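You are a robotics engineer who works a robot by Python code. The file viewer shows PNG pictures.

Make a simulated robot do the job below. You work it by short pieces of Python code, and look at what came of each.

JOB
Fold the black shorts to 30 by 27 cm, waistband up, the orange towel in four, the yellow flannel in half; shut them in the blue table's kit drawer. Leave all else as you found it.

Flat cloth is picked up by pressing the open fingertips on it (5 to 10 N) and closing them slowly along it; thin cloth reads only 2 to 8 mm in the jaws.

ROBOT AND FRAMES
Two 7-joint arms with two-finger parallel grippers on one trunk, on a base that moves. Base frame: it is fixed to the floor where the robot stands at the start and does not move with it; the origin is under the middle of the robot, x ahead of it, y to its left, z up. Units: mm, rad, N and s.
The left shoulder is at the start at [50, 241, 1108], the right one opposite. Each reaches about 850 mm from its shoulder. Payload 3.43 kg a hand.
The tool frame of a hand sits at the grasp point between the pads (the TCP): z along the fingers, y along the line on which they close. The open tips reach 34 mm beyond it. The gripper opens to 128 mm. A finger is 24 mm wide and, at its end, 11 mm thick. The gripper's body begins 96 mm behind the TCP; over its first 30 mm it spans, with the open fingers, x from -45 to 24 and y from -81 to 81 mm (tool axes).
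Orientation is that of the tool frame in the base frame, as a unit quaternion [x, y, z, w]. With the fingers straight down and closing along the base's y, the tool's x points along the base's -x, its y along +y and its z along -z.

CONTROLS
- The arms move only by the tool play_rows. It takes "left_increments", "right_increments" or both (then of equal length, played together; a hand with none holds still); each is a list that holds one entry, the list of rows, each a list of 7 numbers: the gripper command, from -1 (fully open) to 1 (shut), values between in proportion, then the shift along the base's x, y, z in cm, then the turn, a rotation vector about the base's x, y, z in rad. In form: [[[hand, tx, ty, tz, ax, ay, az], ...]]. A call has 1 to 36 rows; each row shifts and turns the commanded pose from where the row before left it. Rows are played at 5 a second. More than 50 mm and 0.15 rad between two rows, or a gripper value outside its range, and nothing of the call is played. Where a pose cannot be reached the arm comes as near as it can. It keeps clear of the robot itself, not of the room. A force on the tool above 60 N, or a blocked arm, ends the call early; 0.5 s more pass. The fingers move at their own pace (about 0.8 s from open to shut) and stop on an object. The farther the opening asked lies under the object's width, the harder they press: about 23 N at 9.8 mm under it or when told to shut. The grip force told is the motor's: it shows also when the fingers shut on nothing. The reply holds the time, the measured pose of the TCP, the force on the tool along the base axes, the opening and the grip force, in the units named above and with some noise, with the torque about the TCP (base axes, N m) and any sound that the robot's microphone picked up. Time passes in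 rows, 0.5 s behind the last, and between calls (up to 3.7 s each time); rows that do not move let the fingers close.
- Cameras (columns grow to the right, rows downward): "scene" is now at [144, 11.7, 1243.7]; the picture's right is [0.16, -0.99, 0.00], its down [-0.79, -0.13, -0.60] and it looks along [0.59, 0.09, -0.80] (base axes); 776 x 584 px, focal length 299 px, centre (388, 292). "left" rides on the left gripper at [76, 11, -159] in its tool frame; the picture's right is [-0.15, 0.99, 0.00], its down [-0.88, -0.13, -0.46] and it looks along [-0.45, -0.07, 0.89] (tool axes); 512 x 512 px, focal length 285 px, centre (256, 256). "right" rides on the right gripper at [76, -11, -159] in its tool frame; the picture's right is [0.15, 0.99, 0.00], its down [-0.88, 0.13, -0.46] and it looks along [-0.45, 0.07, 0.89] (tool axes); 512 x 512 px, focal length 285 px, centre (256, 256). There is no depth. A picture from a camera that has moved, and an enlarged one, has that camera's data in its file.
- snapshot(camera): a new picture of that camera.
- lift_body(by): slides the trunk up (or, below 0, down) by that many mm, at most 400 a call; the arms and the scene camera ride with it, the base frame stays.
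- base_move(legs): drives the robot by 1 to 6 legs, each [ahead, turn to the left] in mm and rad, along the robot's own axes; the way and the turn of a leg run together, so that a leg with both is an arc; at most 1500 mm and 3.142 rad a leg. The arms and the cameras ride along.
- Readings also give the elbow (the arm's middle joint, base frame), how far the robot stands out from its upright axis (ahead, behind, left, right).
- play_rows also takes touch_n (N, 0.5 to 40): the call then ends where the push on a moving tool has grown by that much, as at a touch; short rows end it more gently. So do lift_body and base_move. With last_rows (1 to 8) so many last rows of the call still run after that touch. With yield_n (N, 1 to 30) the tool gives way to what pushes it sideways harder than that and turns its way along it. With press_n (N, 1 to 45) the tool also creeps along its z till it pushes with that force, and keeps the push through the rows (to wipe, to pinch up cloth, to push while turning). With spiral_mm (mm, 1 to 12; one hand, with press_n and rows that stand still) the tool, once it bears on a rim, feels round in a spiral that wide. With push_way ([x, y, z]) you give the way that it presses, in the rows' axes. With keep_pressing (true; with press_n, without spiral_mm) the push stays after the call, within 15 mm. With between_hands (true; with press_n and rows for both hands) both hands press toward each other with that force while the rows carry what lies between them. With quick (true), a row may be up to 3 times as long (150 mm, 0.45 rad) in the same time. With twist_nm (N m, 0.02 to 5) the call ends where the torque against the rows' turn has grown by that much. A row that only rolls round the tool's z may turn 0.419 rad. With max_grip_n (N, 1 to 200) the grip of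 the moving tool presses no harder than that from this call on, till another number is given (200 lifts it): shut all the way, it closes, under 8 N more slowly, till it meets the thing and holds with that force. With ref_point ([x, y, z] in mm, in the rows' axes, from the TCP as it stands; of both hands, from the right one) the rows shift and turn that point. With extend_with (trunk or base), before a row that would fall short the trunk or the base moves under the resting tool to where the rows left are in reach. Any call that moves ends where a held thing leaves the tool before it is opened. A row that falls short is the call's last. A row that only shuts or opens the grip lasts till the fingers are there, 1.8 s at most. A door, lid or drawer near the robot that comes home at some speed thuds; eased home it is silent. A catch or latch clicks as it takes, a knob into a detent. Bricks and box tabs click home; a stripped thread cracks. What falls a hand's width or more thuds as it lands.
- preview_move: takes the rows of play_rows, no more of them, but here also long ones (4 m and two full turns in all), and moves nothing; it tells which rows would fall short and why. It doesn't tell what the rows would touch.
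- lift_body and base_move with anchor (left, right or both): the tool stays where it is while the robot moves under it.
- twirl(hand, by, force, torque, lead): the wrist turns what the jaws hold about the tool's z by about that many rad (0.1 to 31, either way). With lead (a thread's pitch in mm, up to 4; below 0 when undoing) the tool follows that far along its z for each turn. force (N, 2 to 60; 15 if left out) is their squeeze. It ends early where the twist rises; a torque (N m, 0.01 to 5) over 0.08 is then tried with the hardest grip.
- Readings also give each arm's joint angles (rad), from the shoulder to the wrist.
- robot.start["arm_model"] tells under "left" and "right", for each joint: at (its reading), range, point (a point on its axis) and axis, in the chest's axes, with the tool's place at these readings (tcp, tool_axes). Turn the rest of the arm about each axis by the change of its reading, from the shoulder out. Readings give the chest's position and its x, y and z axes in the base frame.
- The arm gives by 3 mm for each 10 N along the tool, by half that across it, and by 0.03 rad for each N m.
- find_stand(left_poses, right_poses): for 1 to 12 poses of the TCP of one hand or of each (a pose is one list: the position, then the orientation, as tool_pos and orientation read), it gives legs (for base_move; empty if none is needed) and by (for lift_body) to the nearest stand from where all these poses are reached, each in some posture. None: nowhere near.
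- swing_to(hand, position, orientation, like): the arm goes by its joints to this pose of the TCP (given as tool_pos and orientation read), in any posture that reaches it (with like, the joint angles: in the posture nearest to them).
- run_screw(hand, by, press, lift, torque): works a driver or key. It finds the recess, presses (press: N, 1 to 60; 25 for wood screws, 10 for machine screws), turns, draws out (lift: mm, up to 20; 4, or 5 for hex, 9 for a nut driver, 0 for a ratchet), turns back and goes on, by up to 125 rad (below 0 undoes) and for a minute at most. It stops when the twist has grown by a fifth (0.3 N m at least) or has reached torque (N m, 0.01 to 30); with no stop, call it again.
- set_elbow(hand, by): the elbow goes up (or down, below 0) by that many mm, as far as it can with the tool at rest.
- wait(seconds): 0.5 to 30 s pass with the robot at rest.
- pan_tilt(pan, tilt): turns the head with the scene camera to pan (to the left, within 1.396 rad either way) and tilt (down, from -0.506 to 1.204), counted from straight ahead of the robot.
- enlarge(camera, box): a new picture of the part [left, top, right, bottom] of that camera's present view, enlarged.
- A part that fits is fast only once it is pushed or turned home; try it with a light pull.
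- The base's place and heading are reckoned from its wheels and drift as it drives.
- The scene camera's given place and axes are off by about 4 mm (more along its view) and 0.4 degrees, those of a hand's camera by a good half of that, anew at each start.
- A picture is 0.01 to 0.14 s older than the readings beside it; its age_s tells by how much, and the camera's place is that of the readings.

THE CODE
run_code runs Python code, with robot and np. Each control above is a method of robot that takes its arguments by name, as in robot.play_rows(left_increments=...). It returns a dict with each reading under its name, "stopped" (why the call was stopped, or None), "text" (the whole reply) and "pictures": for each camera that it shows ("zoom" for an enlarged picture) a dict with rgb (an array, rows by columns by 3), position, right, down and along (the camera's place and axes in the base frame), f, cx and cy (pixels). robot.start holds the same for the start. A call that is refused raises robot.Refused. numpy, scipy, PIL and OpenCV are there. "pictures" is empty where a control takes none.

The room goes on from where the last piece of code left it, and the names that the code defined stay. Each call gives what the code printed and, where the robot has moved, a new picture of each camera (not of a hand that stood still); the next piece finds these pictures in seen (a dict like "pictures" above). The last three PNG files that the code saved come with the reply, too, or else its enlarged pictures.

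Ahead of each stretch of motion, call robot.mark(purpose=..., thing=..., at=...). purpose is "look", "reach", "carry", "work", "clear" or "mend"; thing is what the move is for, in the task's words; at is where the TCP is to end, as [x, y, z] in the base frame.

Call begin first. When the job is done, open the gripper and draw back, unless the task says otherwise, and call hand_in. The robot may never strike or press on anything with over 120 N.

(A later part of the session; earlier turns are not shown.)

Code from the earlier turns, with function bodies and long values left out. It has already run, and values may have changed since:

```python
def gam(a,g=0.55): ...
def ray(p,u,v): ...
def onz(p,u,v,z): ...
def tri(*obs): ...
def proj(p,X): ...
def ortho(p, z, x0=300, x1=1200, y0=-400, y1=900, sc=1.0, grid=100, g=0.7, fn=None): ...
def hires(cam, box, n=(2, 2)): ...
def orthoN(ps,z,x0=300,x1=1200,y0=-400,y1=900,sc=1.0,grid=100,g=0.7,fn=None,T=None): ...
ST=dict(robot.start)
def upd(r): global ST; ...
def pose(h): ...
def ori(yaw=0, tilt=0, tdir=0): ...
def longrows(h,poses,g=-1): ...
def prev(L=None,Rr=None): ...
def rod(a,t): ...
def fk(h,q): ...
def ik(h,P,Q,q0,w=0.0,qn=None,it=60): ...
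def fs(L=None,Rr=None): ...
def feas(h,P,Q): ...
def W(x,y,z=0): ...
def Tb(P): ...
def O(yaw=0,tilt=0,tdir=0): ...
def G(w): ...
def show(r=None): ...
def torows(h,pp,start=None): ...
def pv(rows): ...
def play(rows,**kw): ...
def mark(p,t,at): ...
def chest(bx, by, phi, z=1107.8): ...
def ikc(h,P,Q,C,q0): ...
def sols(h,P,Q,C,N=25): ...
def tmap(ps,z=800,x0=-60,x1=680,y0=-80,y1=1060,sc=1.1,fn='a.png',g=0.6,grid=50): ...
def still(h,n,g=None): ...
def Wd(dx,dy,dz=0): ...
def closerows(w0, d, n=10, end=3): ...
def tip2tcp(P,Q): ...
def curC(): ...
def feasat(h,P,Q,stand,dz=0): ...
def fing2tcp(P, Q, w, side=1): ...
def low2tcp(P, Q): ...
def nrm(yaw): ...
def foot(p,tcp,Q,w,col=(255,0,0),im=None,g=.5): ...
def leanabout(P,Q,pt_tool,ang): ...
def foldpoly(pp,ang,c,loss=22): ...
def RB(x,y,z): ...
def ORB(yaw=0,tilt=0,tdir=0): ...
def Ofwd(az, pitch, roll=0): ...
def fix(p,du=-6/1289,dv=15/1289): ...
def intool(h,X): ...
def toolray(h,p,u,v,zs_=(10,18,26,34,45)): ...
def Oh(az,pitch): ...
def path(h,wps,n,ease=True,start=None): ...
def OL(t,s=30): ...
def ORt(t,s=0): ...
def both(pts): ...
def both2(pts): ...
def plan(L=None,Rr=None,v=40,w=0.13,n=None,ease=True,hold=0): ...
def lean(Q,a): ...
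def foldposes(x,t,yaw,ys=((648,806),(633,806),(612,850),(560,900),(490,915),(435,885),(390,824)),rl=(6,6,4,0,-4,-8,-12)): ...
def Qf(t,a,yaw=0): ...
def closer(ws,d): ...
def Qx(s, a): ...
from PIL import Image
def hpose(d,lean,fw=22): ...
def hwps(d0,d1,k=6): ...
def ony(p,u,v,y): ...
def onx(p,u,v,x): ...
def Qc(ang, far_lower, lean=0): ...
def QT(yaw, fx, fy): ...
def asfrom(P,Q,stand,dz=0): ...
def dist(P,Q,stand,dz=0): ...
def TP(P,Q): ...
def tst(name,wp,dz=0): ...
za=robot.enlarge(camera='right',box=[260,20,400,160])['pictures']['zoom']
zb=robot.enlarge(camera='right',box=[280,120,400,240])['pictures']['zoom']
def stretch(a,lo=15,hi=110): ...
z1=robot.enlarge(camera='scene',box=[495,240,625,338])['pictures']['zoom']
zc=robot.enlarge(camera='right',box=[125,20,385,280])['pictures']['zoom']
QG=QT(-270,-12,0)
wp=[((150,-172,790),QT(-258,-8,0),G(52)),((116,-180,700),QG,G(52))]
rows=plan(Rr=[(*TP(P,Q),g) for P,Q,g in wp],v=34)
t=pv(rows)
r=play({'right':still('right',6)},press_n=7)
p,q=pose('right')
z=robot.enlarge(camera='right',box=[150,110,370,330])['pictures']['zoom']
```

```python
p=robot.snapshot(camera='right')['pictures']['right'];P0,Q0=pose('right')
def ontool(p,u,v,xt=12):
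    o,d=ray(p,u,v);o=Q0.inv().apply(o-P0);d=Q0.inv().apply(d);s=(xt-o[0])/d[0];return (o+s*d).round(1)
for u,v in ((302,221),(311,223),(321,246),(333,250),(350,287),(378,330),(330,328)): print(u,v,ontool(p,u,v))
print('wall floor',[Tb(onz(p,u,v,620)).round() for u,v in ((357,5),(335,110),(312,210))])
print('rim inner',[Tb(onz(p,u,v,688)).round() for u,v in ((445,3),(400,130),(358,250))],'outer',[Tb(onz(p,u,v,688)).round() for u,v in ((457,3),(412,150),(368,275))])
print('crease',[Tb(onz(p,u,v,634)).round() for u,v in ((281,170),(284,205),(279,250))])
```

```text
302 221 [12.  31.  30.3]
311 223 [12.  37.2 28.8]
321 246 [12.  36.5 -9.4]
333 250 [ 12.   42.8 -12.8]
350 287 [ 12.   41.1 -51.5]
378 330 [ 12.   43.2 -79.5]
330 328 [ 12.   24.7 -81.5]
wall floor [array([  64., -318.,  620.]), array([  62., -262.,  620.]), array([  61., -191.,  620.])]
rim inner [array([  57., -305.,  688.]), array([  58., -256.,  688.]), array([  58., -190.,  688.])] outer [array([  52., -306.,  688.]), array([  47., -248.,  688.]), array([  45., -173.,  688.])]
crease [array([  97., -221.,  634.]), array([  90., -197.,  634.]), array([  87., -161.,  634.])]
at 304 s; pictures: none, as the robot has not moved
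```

```python
def about_inner(tilt,w,Pin):
    Q=QT(-270,tilt,0);return W(*Pin)-Q.apply([0,-w/2,34]),Q,G(w)
Pin=(133.5,-178,630.5)
wps=[about_inner(-6,52,Pin),about_inner(0,52,Pin),about_inner(5,46,Pin)]
r=play(plan(Rr=wps,n=5,ease=False))
if not r['stopped']:
    rs=closer([46,40,34,28,22,16,10,4],(16,0))
    ax=Wd(0,-1)
    for i in range(2,5): rs[i][4:7]=list(map(float,ax*np.radians(4)/3))
    r=play({'right':rs},press_n=9)
show(r)
p,q=pose('right');print('tips',[Tb(p+q.apply([0,s*ST['right_width']/2,34])).round(1) for s in(1,-1)])
z=robot.enlarge(camera='right',box=[150,110,370,330])['pictures']['zoom']
Image.fromarray(gam(z['rgb'],0.45)).save('a.png')
```

```text
left T [ 59.  750.6 989.8] z [ 0.09  0.02 -1.  ] y [0.73 0.68 0.08] w 49.2 F [0.3, -0.6, 3.3] gf 0.1 q [ 1.72  1.36 -1.32  2.08  1.74 -1.84 -0.3 ]
right T [ 121.5 -177.7  659. ] z [ 0.15  0.   -0.99] y [-0.99 -0.   -0.15] w 9.4 F [-1.9, -0.7, 8.3] gf 22.7 q [ 1.25  1.83 -2.1   1.84 -1.82  0.6   1.92]
base T [-220.  317.] 13.1 chest z 1104.2 t 308.2 stopped None
  > right joints allow a turn about the tool's z of: [1.047, -4.887]
  > stops so far: 2, the hardest at 71 N
tips [array([ 121.9, -177.6,  624.7]), array([ 131.2, -177.6,  626.1])]
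at 308 s; pictures: scene, right, a.png
```

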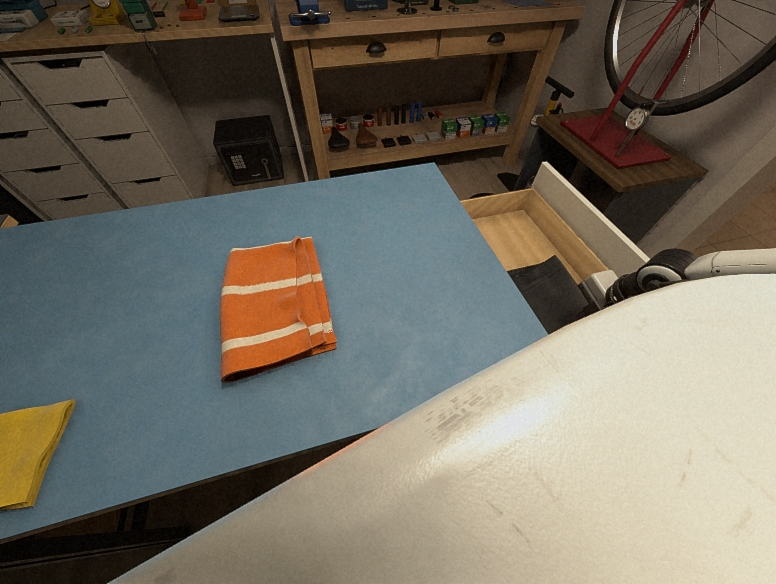

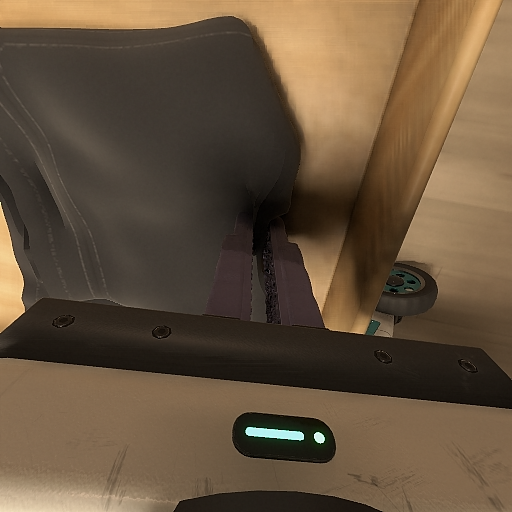

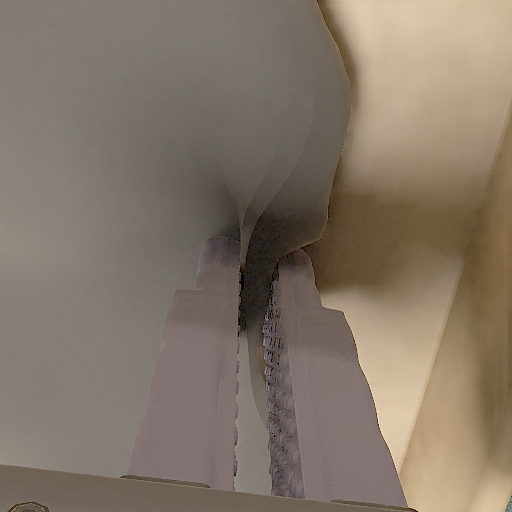

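```python
wp=[((145,-180,670),QT(-270,3,0)),((195,-188,730),QT(-270,-8,0)),((255,-195,780),QT(-270,-17,0))]
rows=plan(Rr=[(*TP(P,Q),1.0) for P,Q in wp],v=22)
t=pv(rows)
def looks(box=[450,160,690,340]):
    global z1,p
    z1=robot.enlarge(camera='scene',box=box)['pictures']['zoom']
    Image.fromarray(gam(z1['rgb'],0.42)).save('a.png')
    p=robot.snapshot(camera='right')['pictures']['right']
    Image.fromarray(gam(p['rgb'],0.5)).resize((1024,1024),Image.LANCZOS).save('b.png')
if 'every row' in t:
    r=play(rows);show(r);looks()
```

```text
preview 13 rows: every row is in reach
left T [ 59.6 749.9 990.1] z [ 0.09  0.02 -1.  ] y [0.73 0.68 0.08] w 49.2 F [0.1, -0.7, 3.4] gf 0.2 q [ 1.72  1.36 -1.31  2.08  1.74 -1.84 -0.3 ]
right T [ 267.8 -195.2  808.8] z [-0.29  0.   -0.96] y [-0.96  0.    0.29] w 8.2 F [-1.6, -0.9, -3.8] gf 21.4 q [ 1.43  1.32 -1.62  1.09 -1.51  1.68  1.57]
base T [-220.  317.] 13.1 chest z 1104.2 t 314.9 stopped None
  > right joints allow a turn about the tool's z of: [1.396, -4.538]
  > stops so far: 2, the hardest at 71 N
at 315 s; pictures: scene, right, a.png, b.png
```

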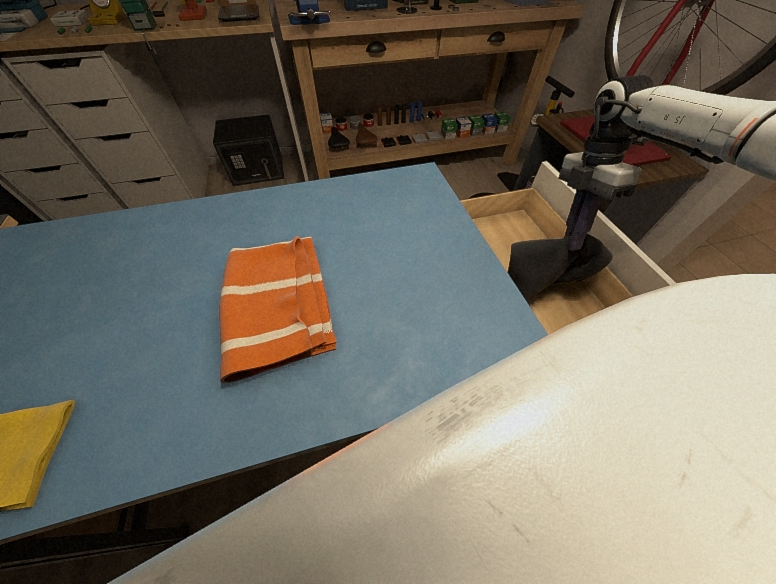

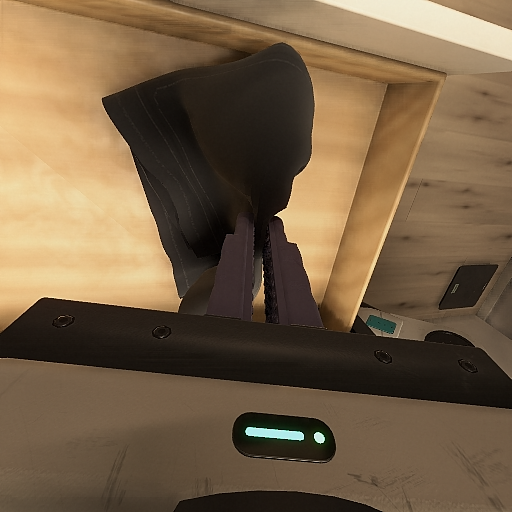

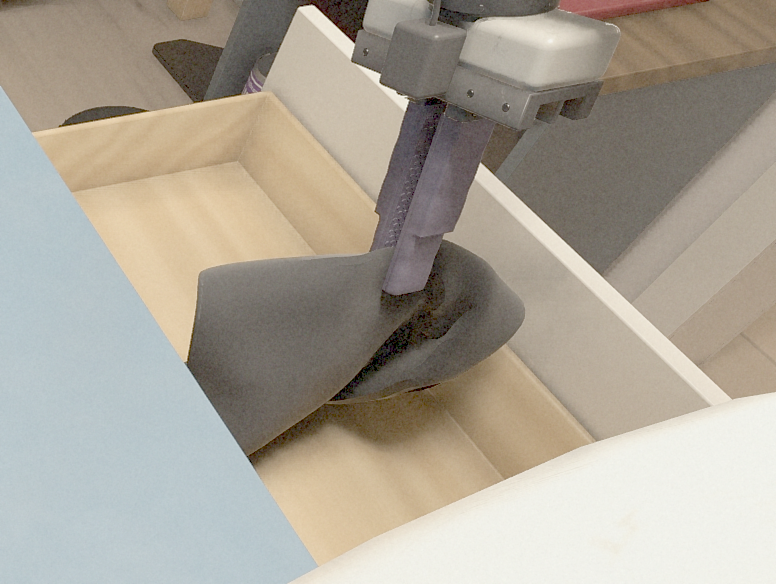

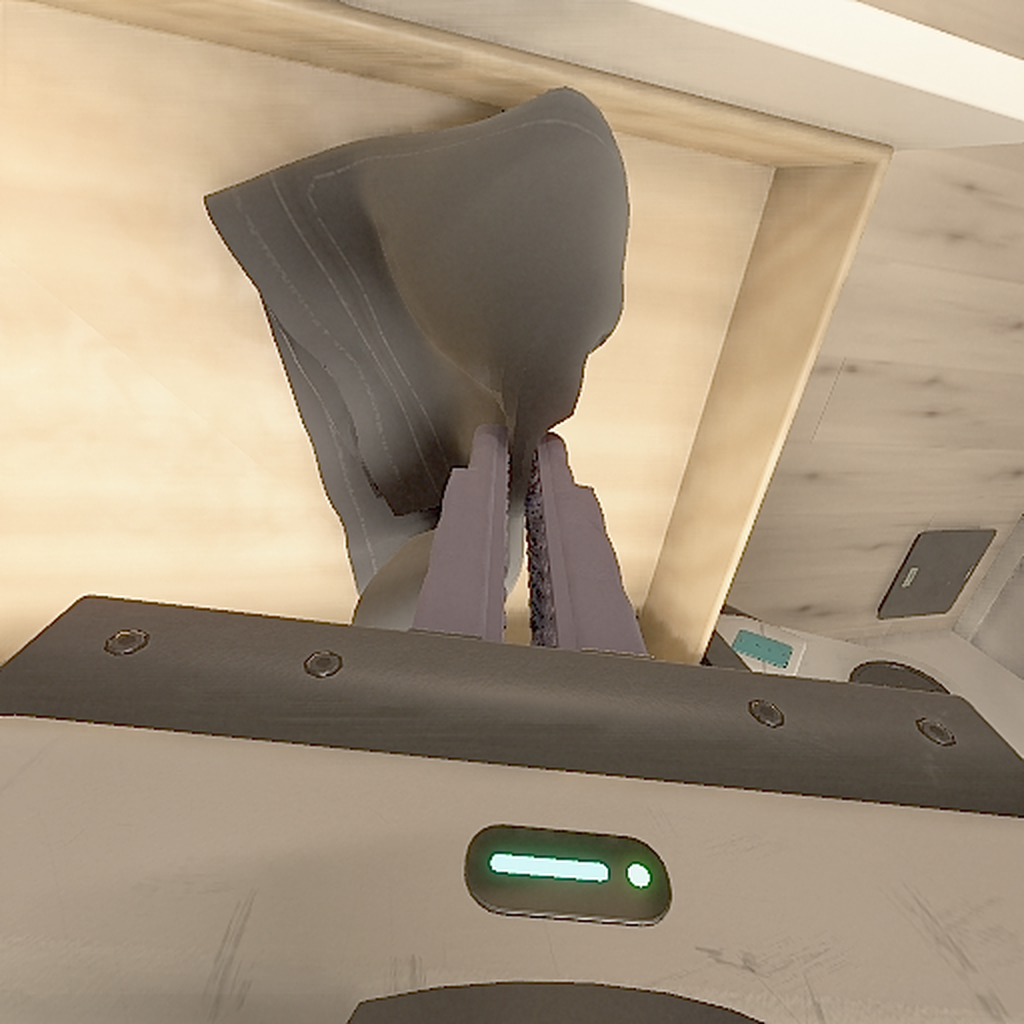

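```python
X,e=tri((fix(z1),524,312),(p,285,45));print('L corner',Tb(X).round(),e)
print('flap at floor',Tb(onz(fix(z1),325,402,622)).round())
wp=[((288,-195,835),QT(-270,-17,-6)),((305,-180,875),QT(-270,-17,-9)),((310,-140,872),QT(-270,-17,-8))]
rows=plan(Rr=[(*TP(P,Q),1.0) for P,Q in wp],v=20)
t=pv(rows)
if 'every row' in t:
    r=play(rows);show(r);looks([440,130,706,330])
```

```text
L corner [ 239. -316.  730.] [np.float64(3.0), np.float64(3.0)]
flap at floor [ 265. -228.  622.]
preview 13 rows: every row is in reach
left T [ 59.7 749.9 990. ] z [ 0.09  0.02 -1.  ] y [0.73 0.68 0.08] w 49.2 F [0.3, -0.4, 3.5] gf 0.1 q [ 1.72  1.36 -1.31  2.08  1.74 -1.84 -0.3 ]
right T [ 319.  -135.4  904.3] z [-0.29 -0.13 -0.95] y [-0.96  0.02  0.29] w 8.2 F [-0.5, -2.1, -3.0] gf 21.0 q [ 1.66  1.13 -1.62  1.09 -1.64  1.92  1.74]
base T [-220.  317.] 13.1 chest z 1104.1 t 318.9 stopped None
  > right joints allow a turn about the tool's z of: [1.222, -4.712]
  > stops so far: 2, the hardest at 71 N
at 319 s; pictures: scene, right, a.png, b.png
```

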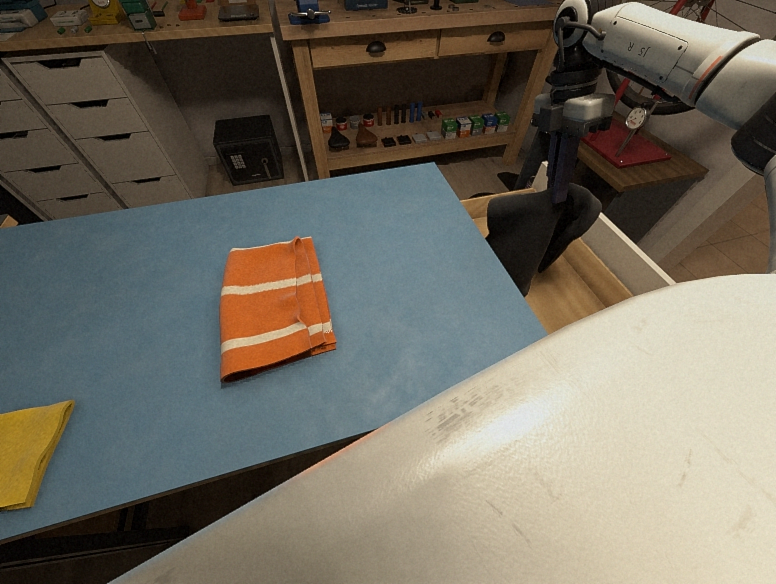

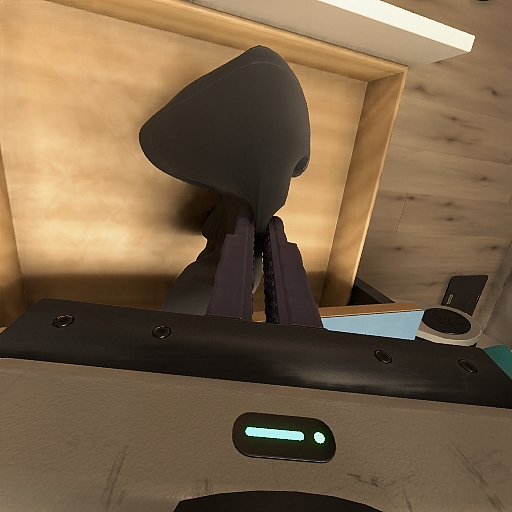

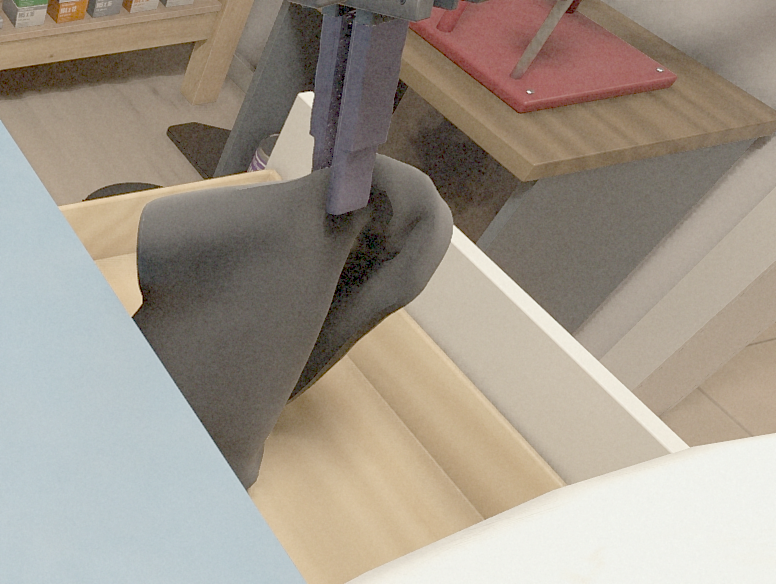

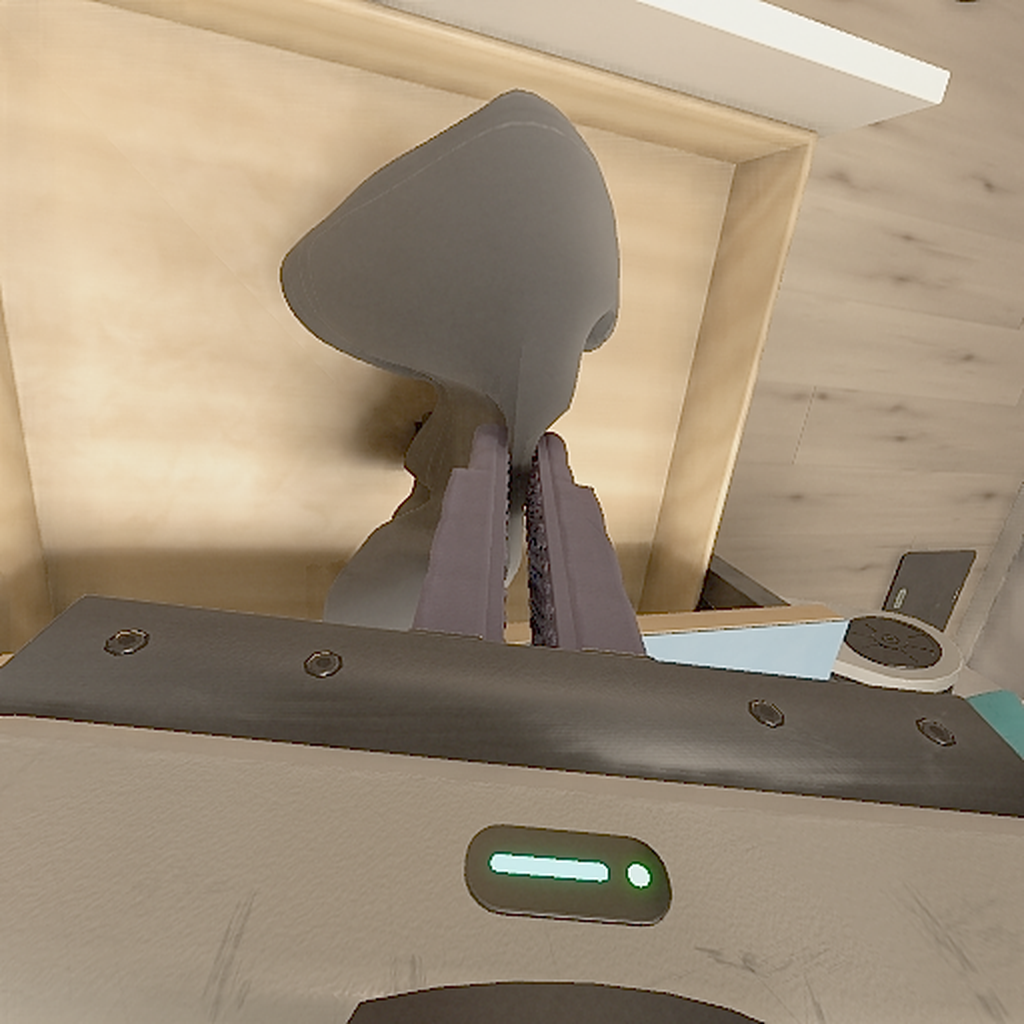

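```python
z1=robot.enlarge(camera='scene',box=[465,175,635,303])['pictures']['zoom']
def st(a,lo,hi,g=0.7): return (np.clip((a.astype(float)-lo)/(hi-lo),0,1)**g*255).astype(np.uint8)
acc=z1['rgb'].astype(float)
for i in range(5): acc+=robot.enlarge(camera='scene',box=[465,175,635,303])['pictures']['zoom']['rgb']
acc/=6
Image.fromarray(st(acc,0,75)).resize((1164,876),Image.LANCZOS).save('a.png')
z2=robot.enlarge(camera='right',box=[110,30,400,320])['pictures']['zoom']
Image.fromarray(st(z2['rgb'],5,130)).resize((1024,1024),Image.LANCZOS).save('b.png')
```

```text
at 321 s; pictures: a.png, b.png
```

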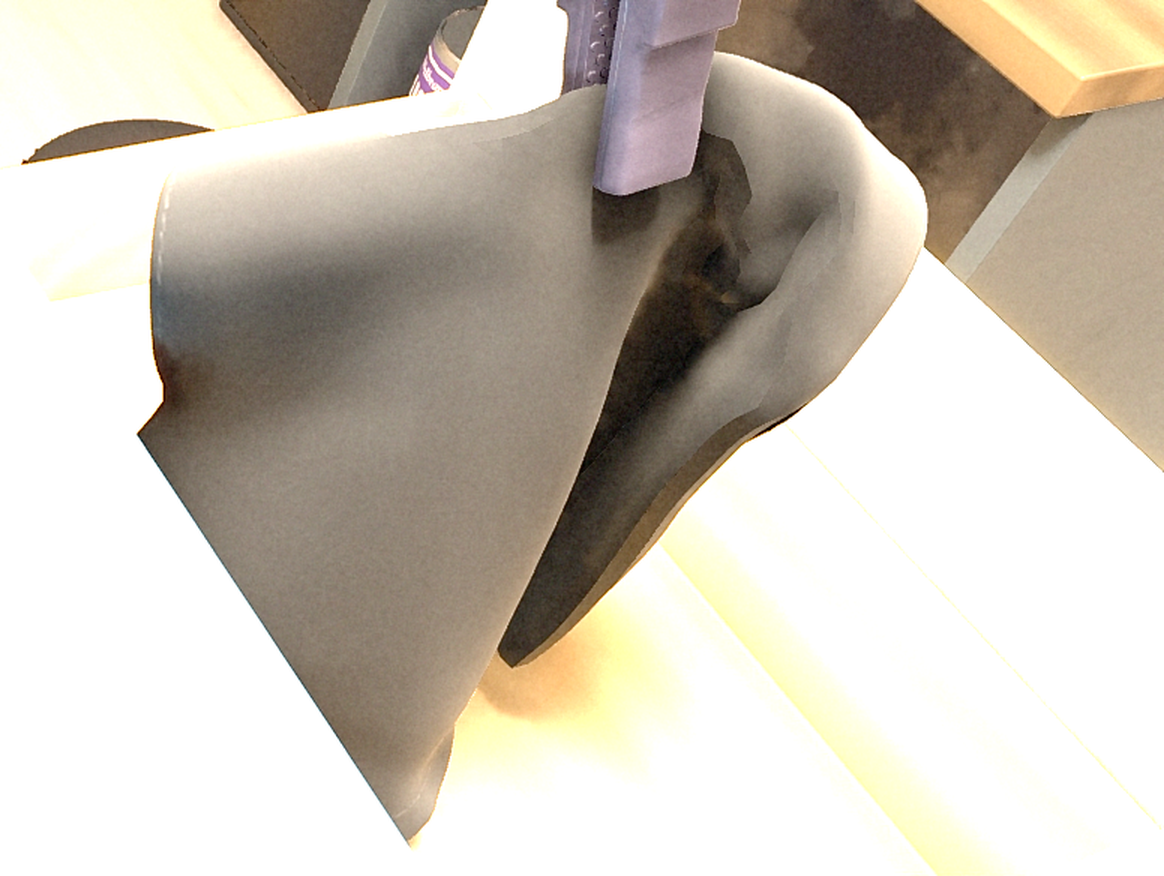

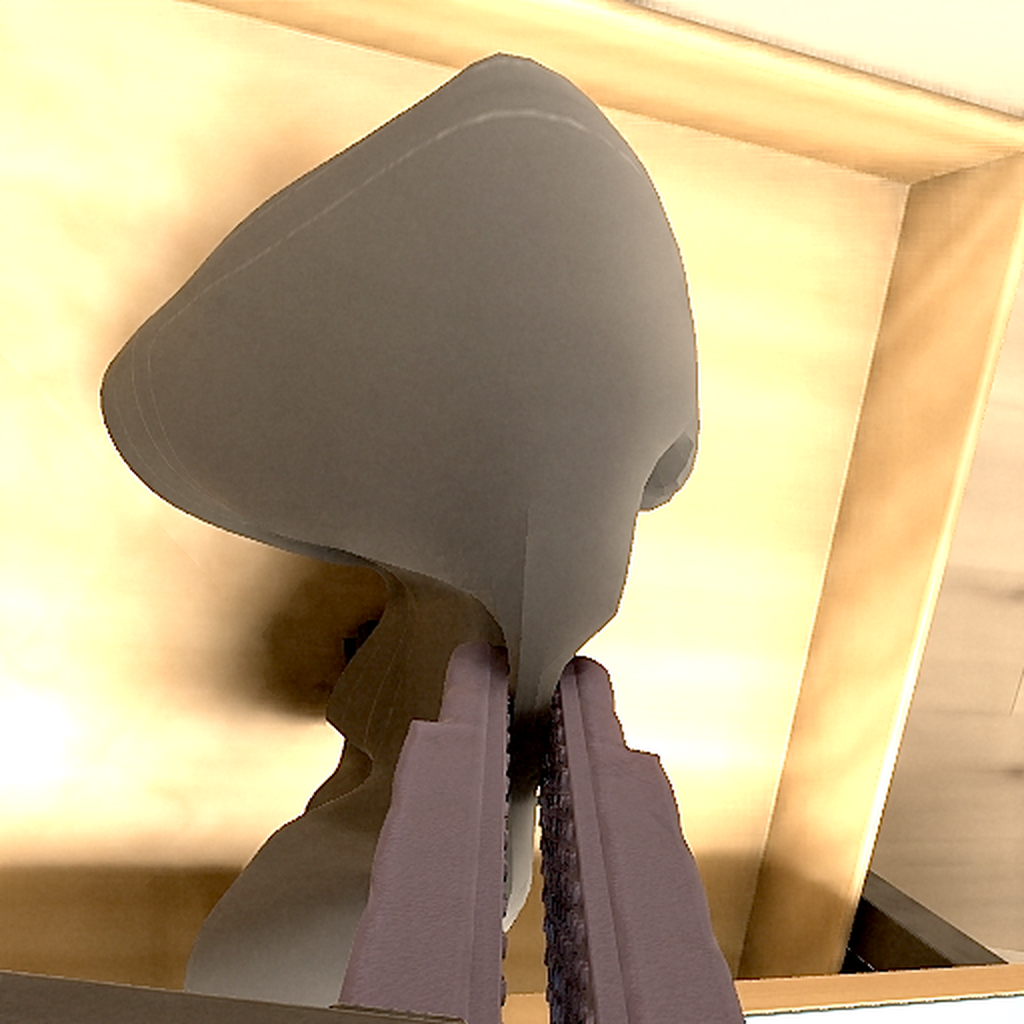

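```python
z1f=fix(z1);k1=776/1164
for n,a in (('hem inner',(515,665)),('bulge',(415,840))):
    print(n,[Tb(onz(z1f,a[0]*k1,a[1]*k1,z)).round()[:2] for z in (620,640,660,680)])
print('lobe',[Tb(onz(z2,52,200,z)).round()[:2] for z in (640,680,720)],'dark',[Tb(onz(z2,176,322,z)).round()[:2] for z in (620,650)])
wp=[((322,-185,893),QT(-270,-14,-13)),((335,-232,885),QT(-270,-12,-15)),((336,-226,862),QT(-270,-12,-14)),((326,-170,843),QT(-270,-14,-8)),((292,-130,808),QT(-270,-16,-3)),((245,-108,760),QT(-270,-16,0))]
rows=plan(Rr=[(*TP(P,Q),1.0) for P,Q in wp],v=19)
t=pv(rows)
if 'every row' in t:
    r=play(rows);show(r);looks([450,160,690,340])
```

```text
hem inner [array([ 309., -227.]), array([ 297., -209.]), array([ 284., -192.]), array([ 271., -174.])]
bulge [array([ 245., -143.]), array([ 234., -129.]), array([ 223., -114.]), array([213., -99.])]
lobe [array([ 399., -186.]), array([ 397., -186.]), array([ 395., -187.])] dark [array([298., -97.]), array([ 304., -103.])]
preview 25 rows: every row is in reach
left T [ 59.6 749.9 990. ] z [ 0.09  0.02 -1.  ] y [0.73 0.68 0.08] w 49.2 F [0.8, -0.6, 3.1] gf 0.0 q [ 1.72  1.36 -1.3   2.08  1.74 -1.84 -0.3 ]
right T [ 254.5 -107.8  792.7] z [-0.28 -0.   -0.96] y [-0.96 -0.    0.28] w 8.2 F [-0.3, 0.4, -2.1] gf 21.2 q [ 1.42  1.34 -1.65  1.42 -1.49  1.61  1.87]
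base T [-220.  317.] 13.1 chest z 1103.6 t 326.4 stopped None
  > right joints allow a turn about the tool's z of: [1.047, -4.887]
  > stops so far: 2, the hardest at 71 N
at 327 s; pictures: scene, right, a.png, b.png
```

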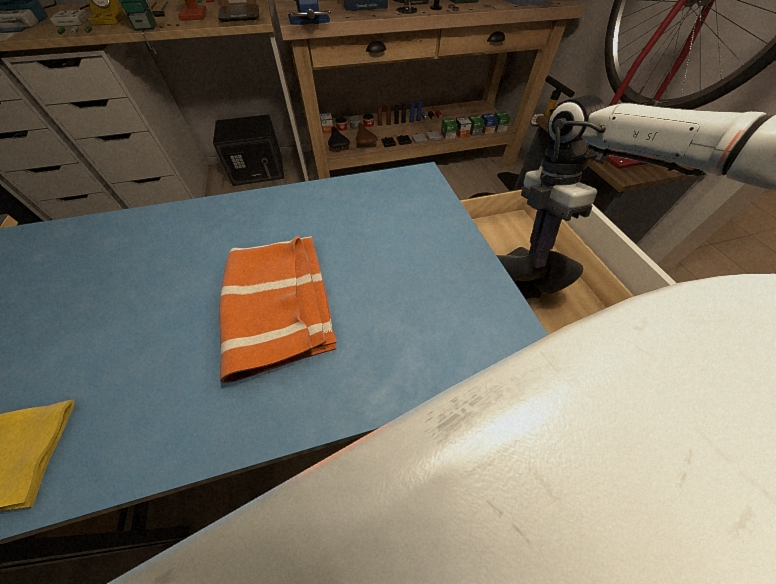

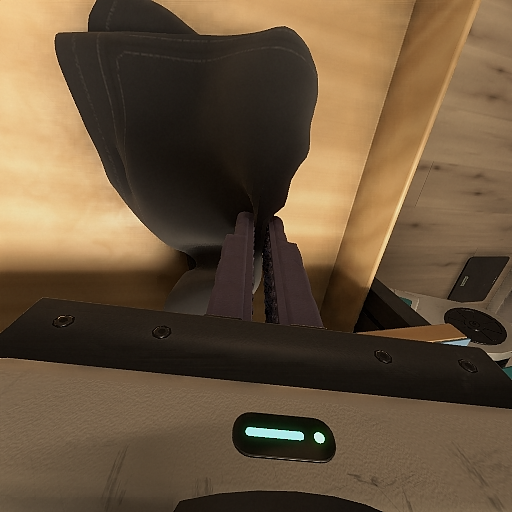

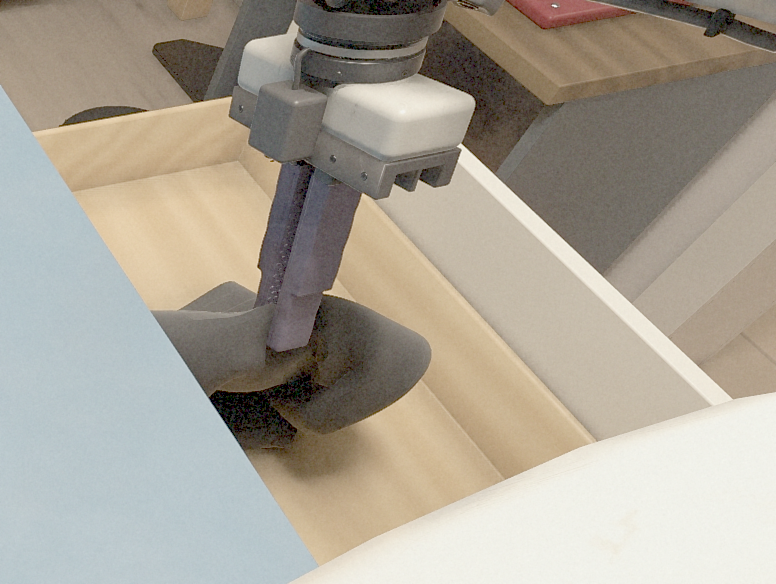

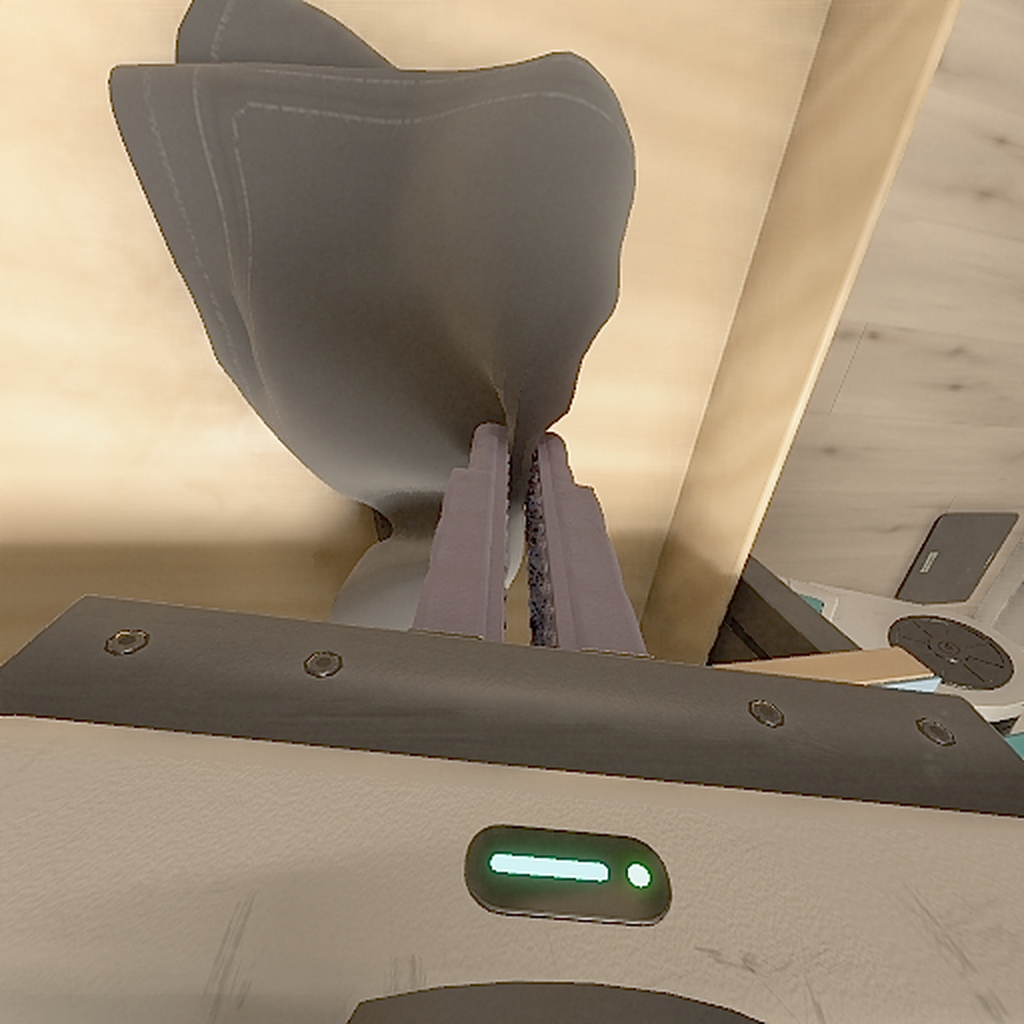

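```python
def avgzoom(cam,box,n=6):
    z=robot.enlarge(camera=cam,box=box)['pictures']['zoom'];acc=z['rgb'].astype(float)
    for i in range(n-1): acc+=robot.enlarge(camera=cam,box=box)['pictures']['zoom']['rgb']
    z=dict(z);z['rgb']=acc/n;return z
z1=avgzoom('scene',[485,232,600,318])
Image.fromarray(st(z1['rgb'],0,70)).resize((1164,876),Image.LANCZOS).save('a.png')
z2=avgzoom('right',[100,160,260,320],2)
Image.fromarray(st(z2['rgb'],5,110)).resize((1024,1024),Image.LANCZOS).save('b.png')
p=robot.snapshot(camera='right')['pictures']['right']
for n,u,v,zz in (('waist L',56,34,640),('hem L',100,0,625),('waist mid',110,180,645),('waist R?',190,258,650)):
    print(n,Tb(onz(p,u,v,zz)).round())
```

```text
waist L [ 387. -212.  640.]
hem L [ 357. -242.  625.]
waist mid [ 357. -105.  645.]
waist R? [280. -24. 650.]
at 328 s; pictures: a.png, b.png
```

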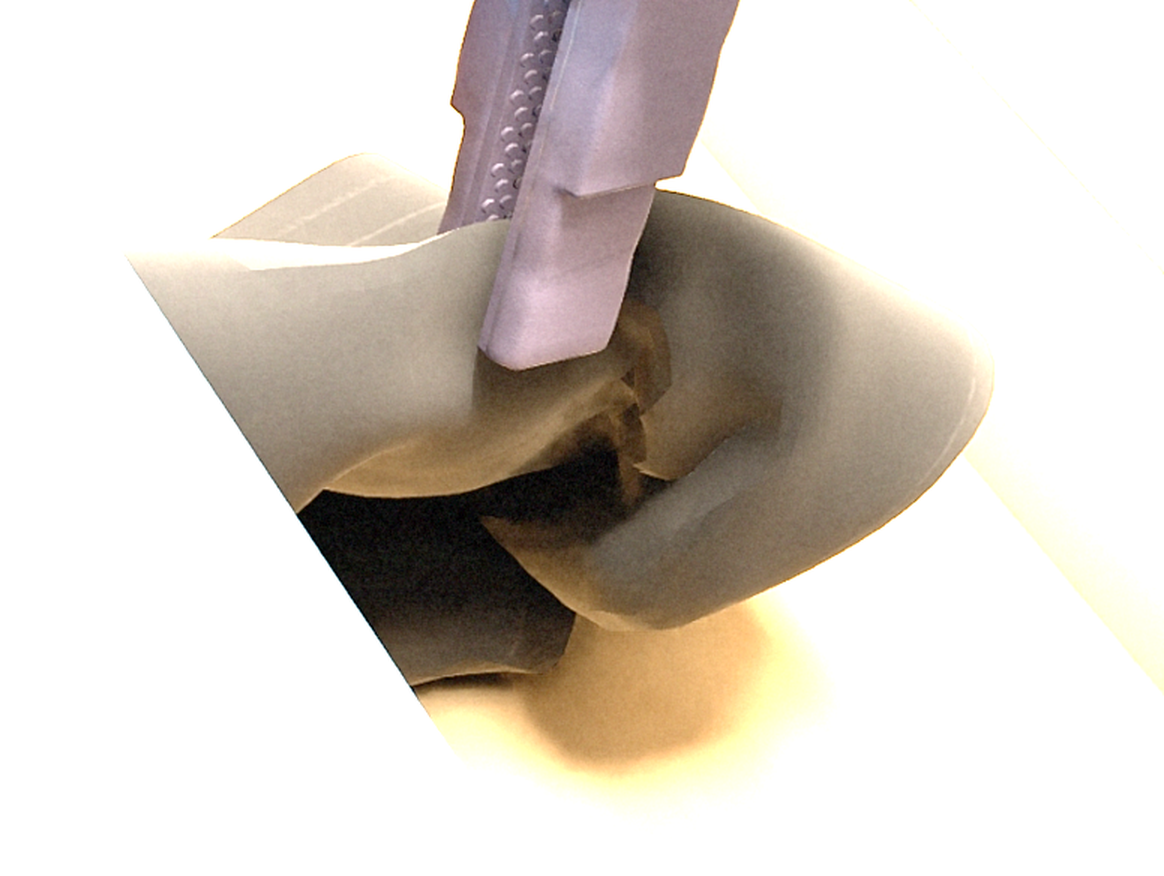

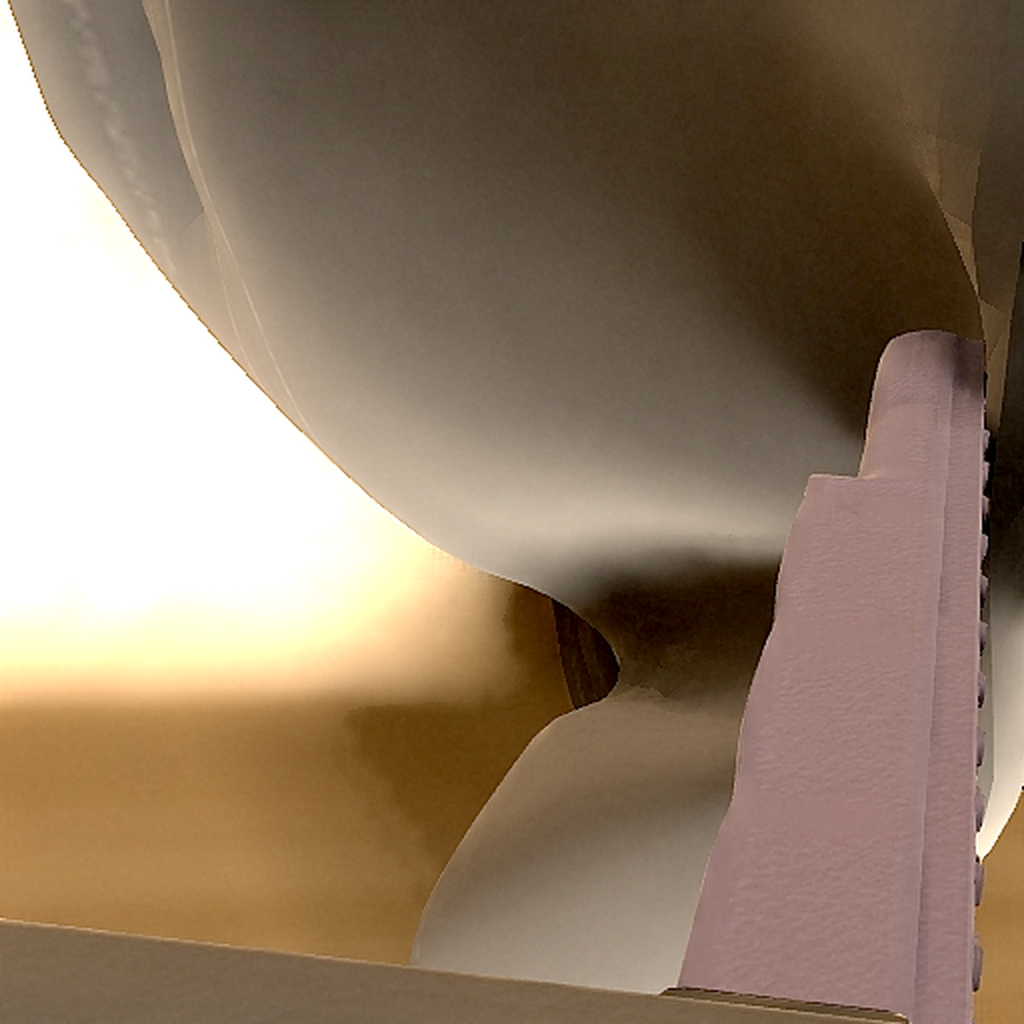

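```python
wp=[((250,-122,830),QT(-270,-12,-4)),((330,-175,898),QT(-270,-4,-10)),((425,-222,903),QT(-270,8,-13)),((455,-230,880),QT(-270,12,-13)),((428,-198,851),QT(-270,9,-9)),((360,-158,826),QT(-270,2,-4)),((285,-128,795),QT(-270,-5,0))]
rows=plan(Rr=[(*TP(P,Q),1.0) for P,Q in wp],v=26)
t=pv(rows)
if 'every row' in t:
    r=play(rows);show(r);looks([450,160,690,340])
```

```text
preview 32 rows: every row is in reach
left T [ 59.7 750.  990. ] z [ 0.09  0.02 -1.  ] y [0.73 0.68 0.08] w 49.2 F [0.9, 0.2, 1.9] gf 0.0 q [ 1.71  1.36 -1.31  2.08  1.74 -1.84 -0.3 ]
right T [ 288.  -127.6  829.2] z [-0.09 -0.   -1.  ] y [-1.    0.    0.09] w 7.9 F [1.5, 0.1, -2.1] gf 21.0 q [ 1.4   1.41 -1.49  1.45 -1.56  1.56  1.84]
base T [-220.  317.] 13.1 chest z 1104.4 t 334.6 stopped None
  > right joints allow a turn about the tool's z of: [1.047, -4.712]
  > stops so far: 2, the hardest at 71 N
at 335 s; pictures: scene, right, a.png, b.png
```

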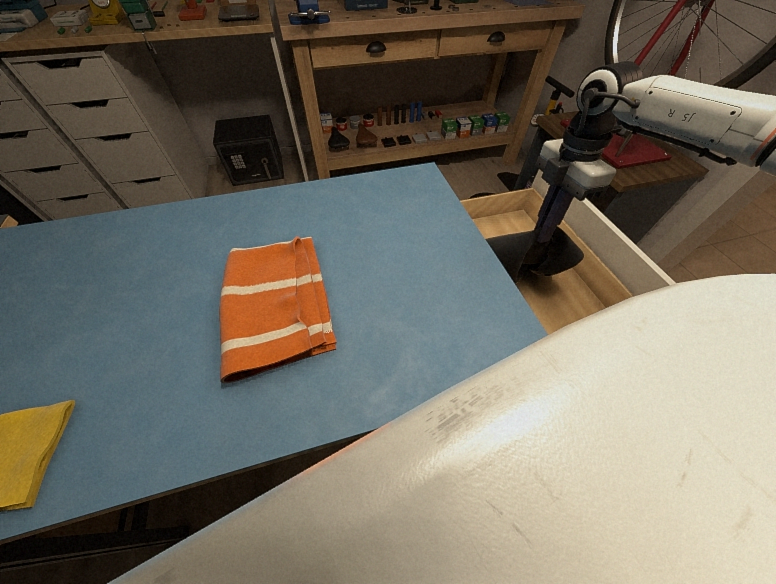

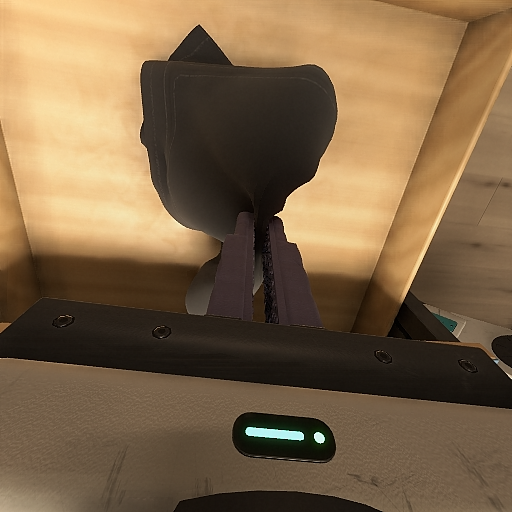

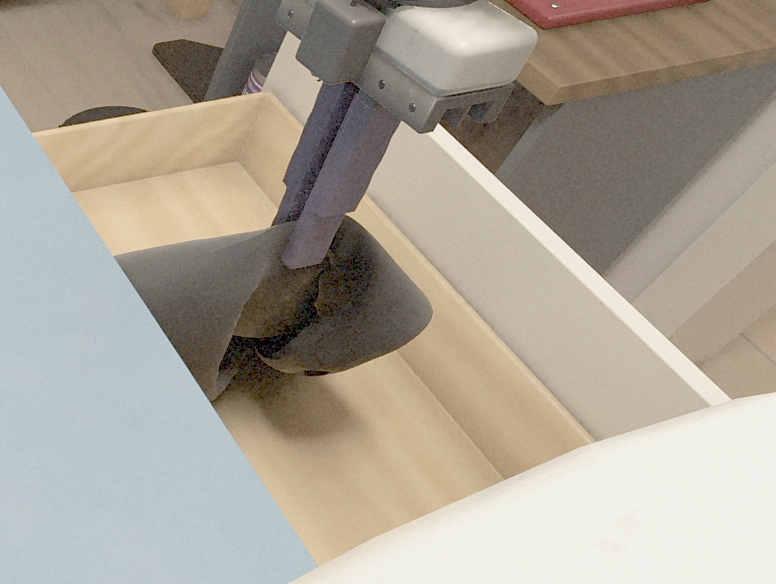

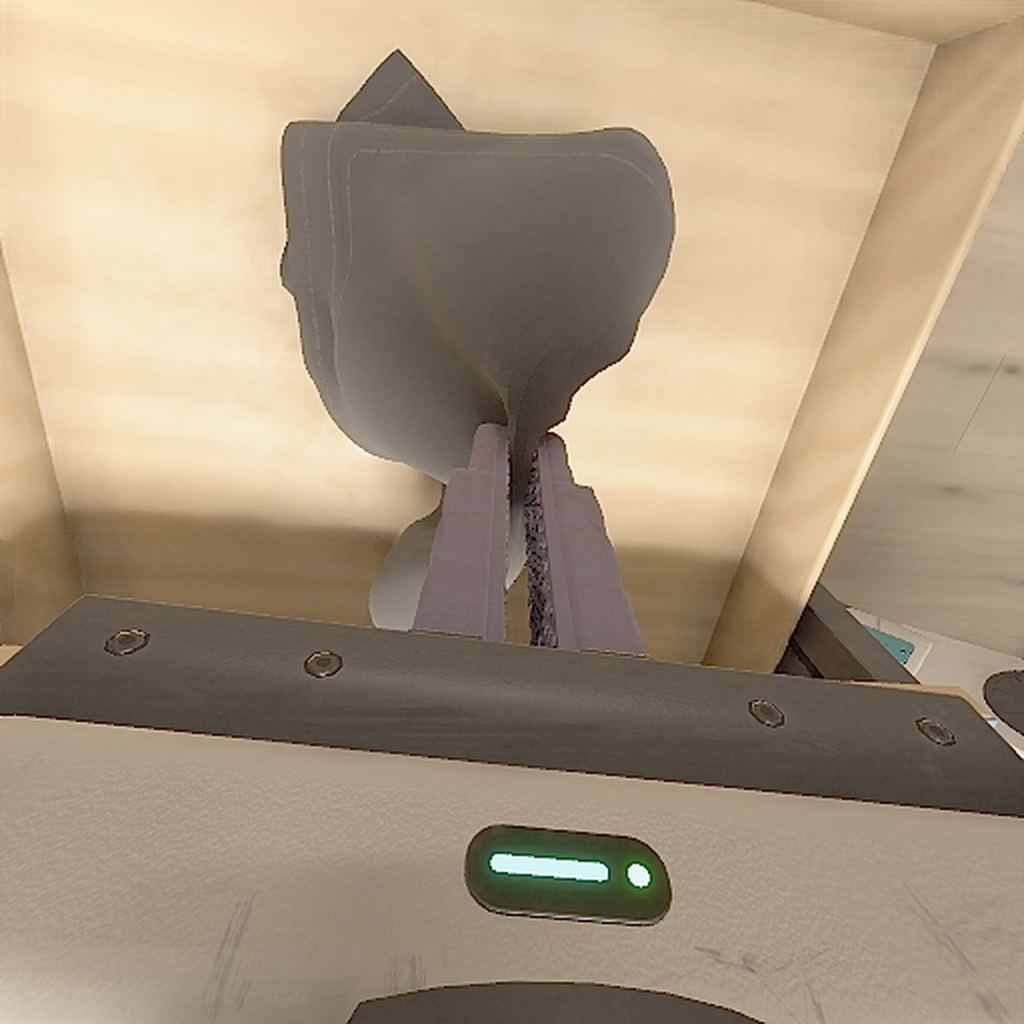

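```python
z1=avgzoom('scene',[480,215,600,305])
Image.fromarray(st(z1['rgb'],0,70)).resize((1164,876),Image.LANCZOS).save('a.png')
z2=avgzoom('right',[120,140,300,320],2)
Image.fromarray(st(z2['rgb'],5,130)).resize((1024,1024),Image.LANCZOS).save('b.png')
p=robot.snapshot(camera='right')['pictures']['right']
for n,u,v,zz in (('waist L',143,62,645),('hem L',199,25,621),('hem',170,60,621),('hem in',232,64,621),('waist mid',142,140,645),('waist R?',175,220,660)):
    print(n,Tb(onz(p,u,v,zz)).round())
```

```text
waist L [ 397. -229.  645.]
hem L [ 348. -271.  621.]
hem [ 376. -237.  621.]
hem in [ 312. -243.  621.]
waist mid [ 401. -157.  645.]
waist R? [362. -74. 660.]
at 336 s; pictures: a.png, b.png
```

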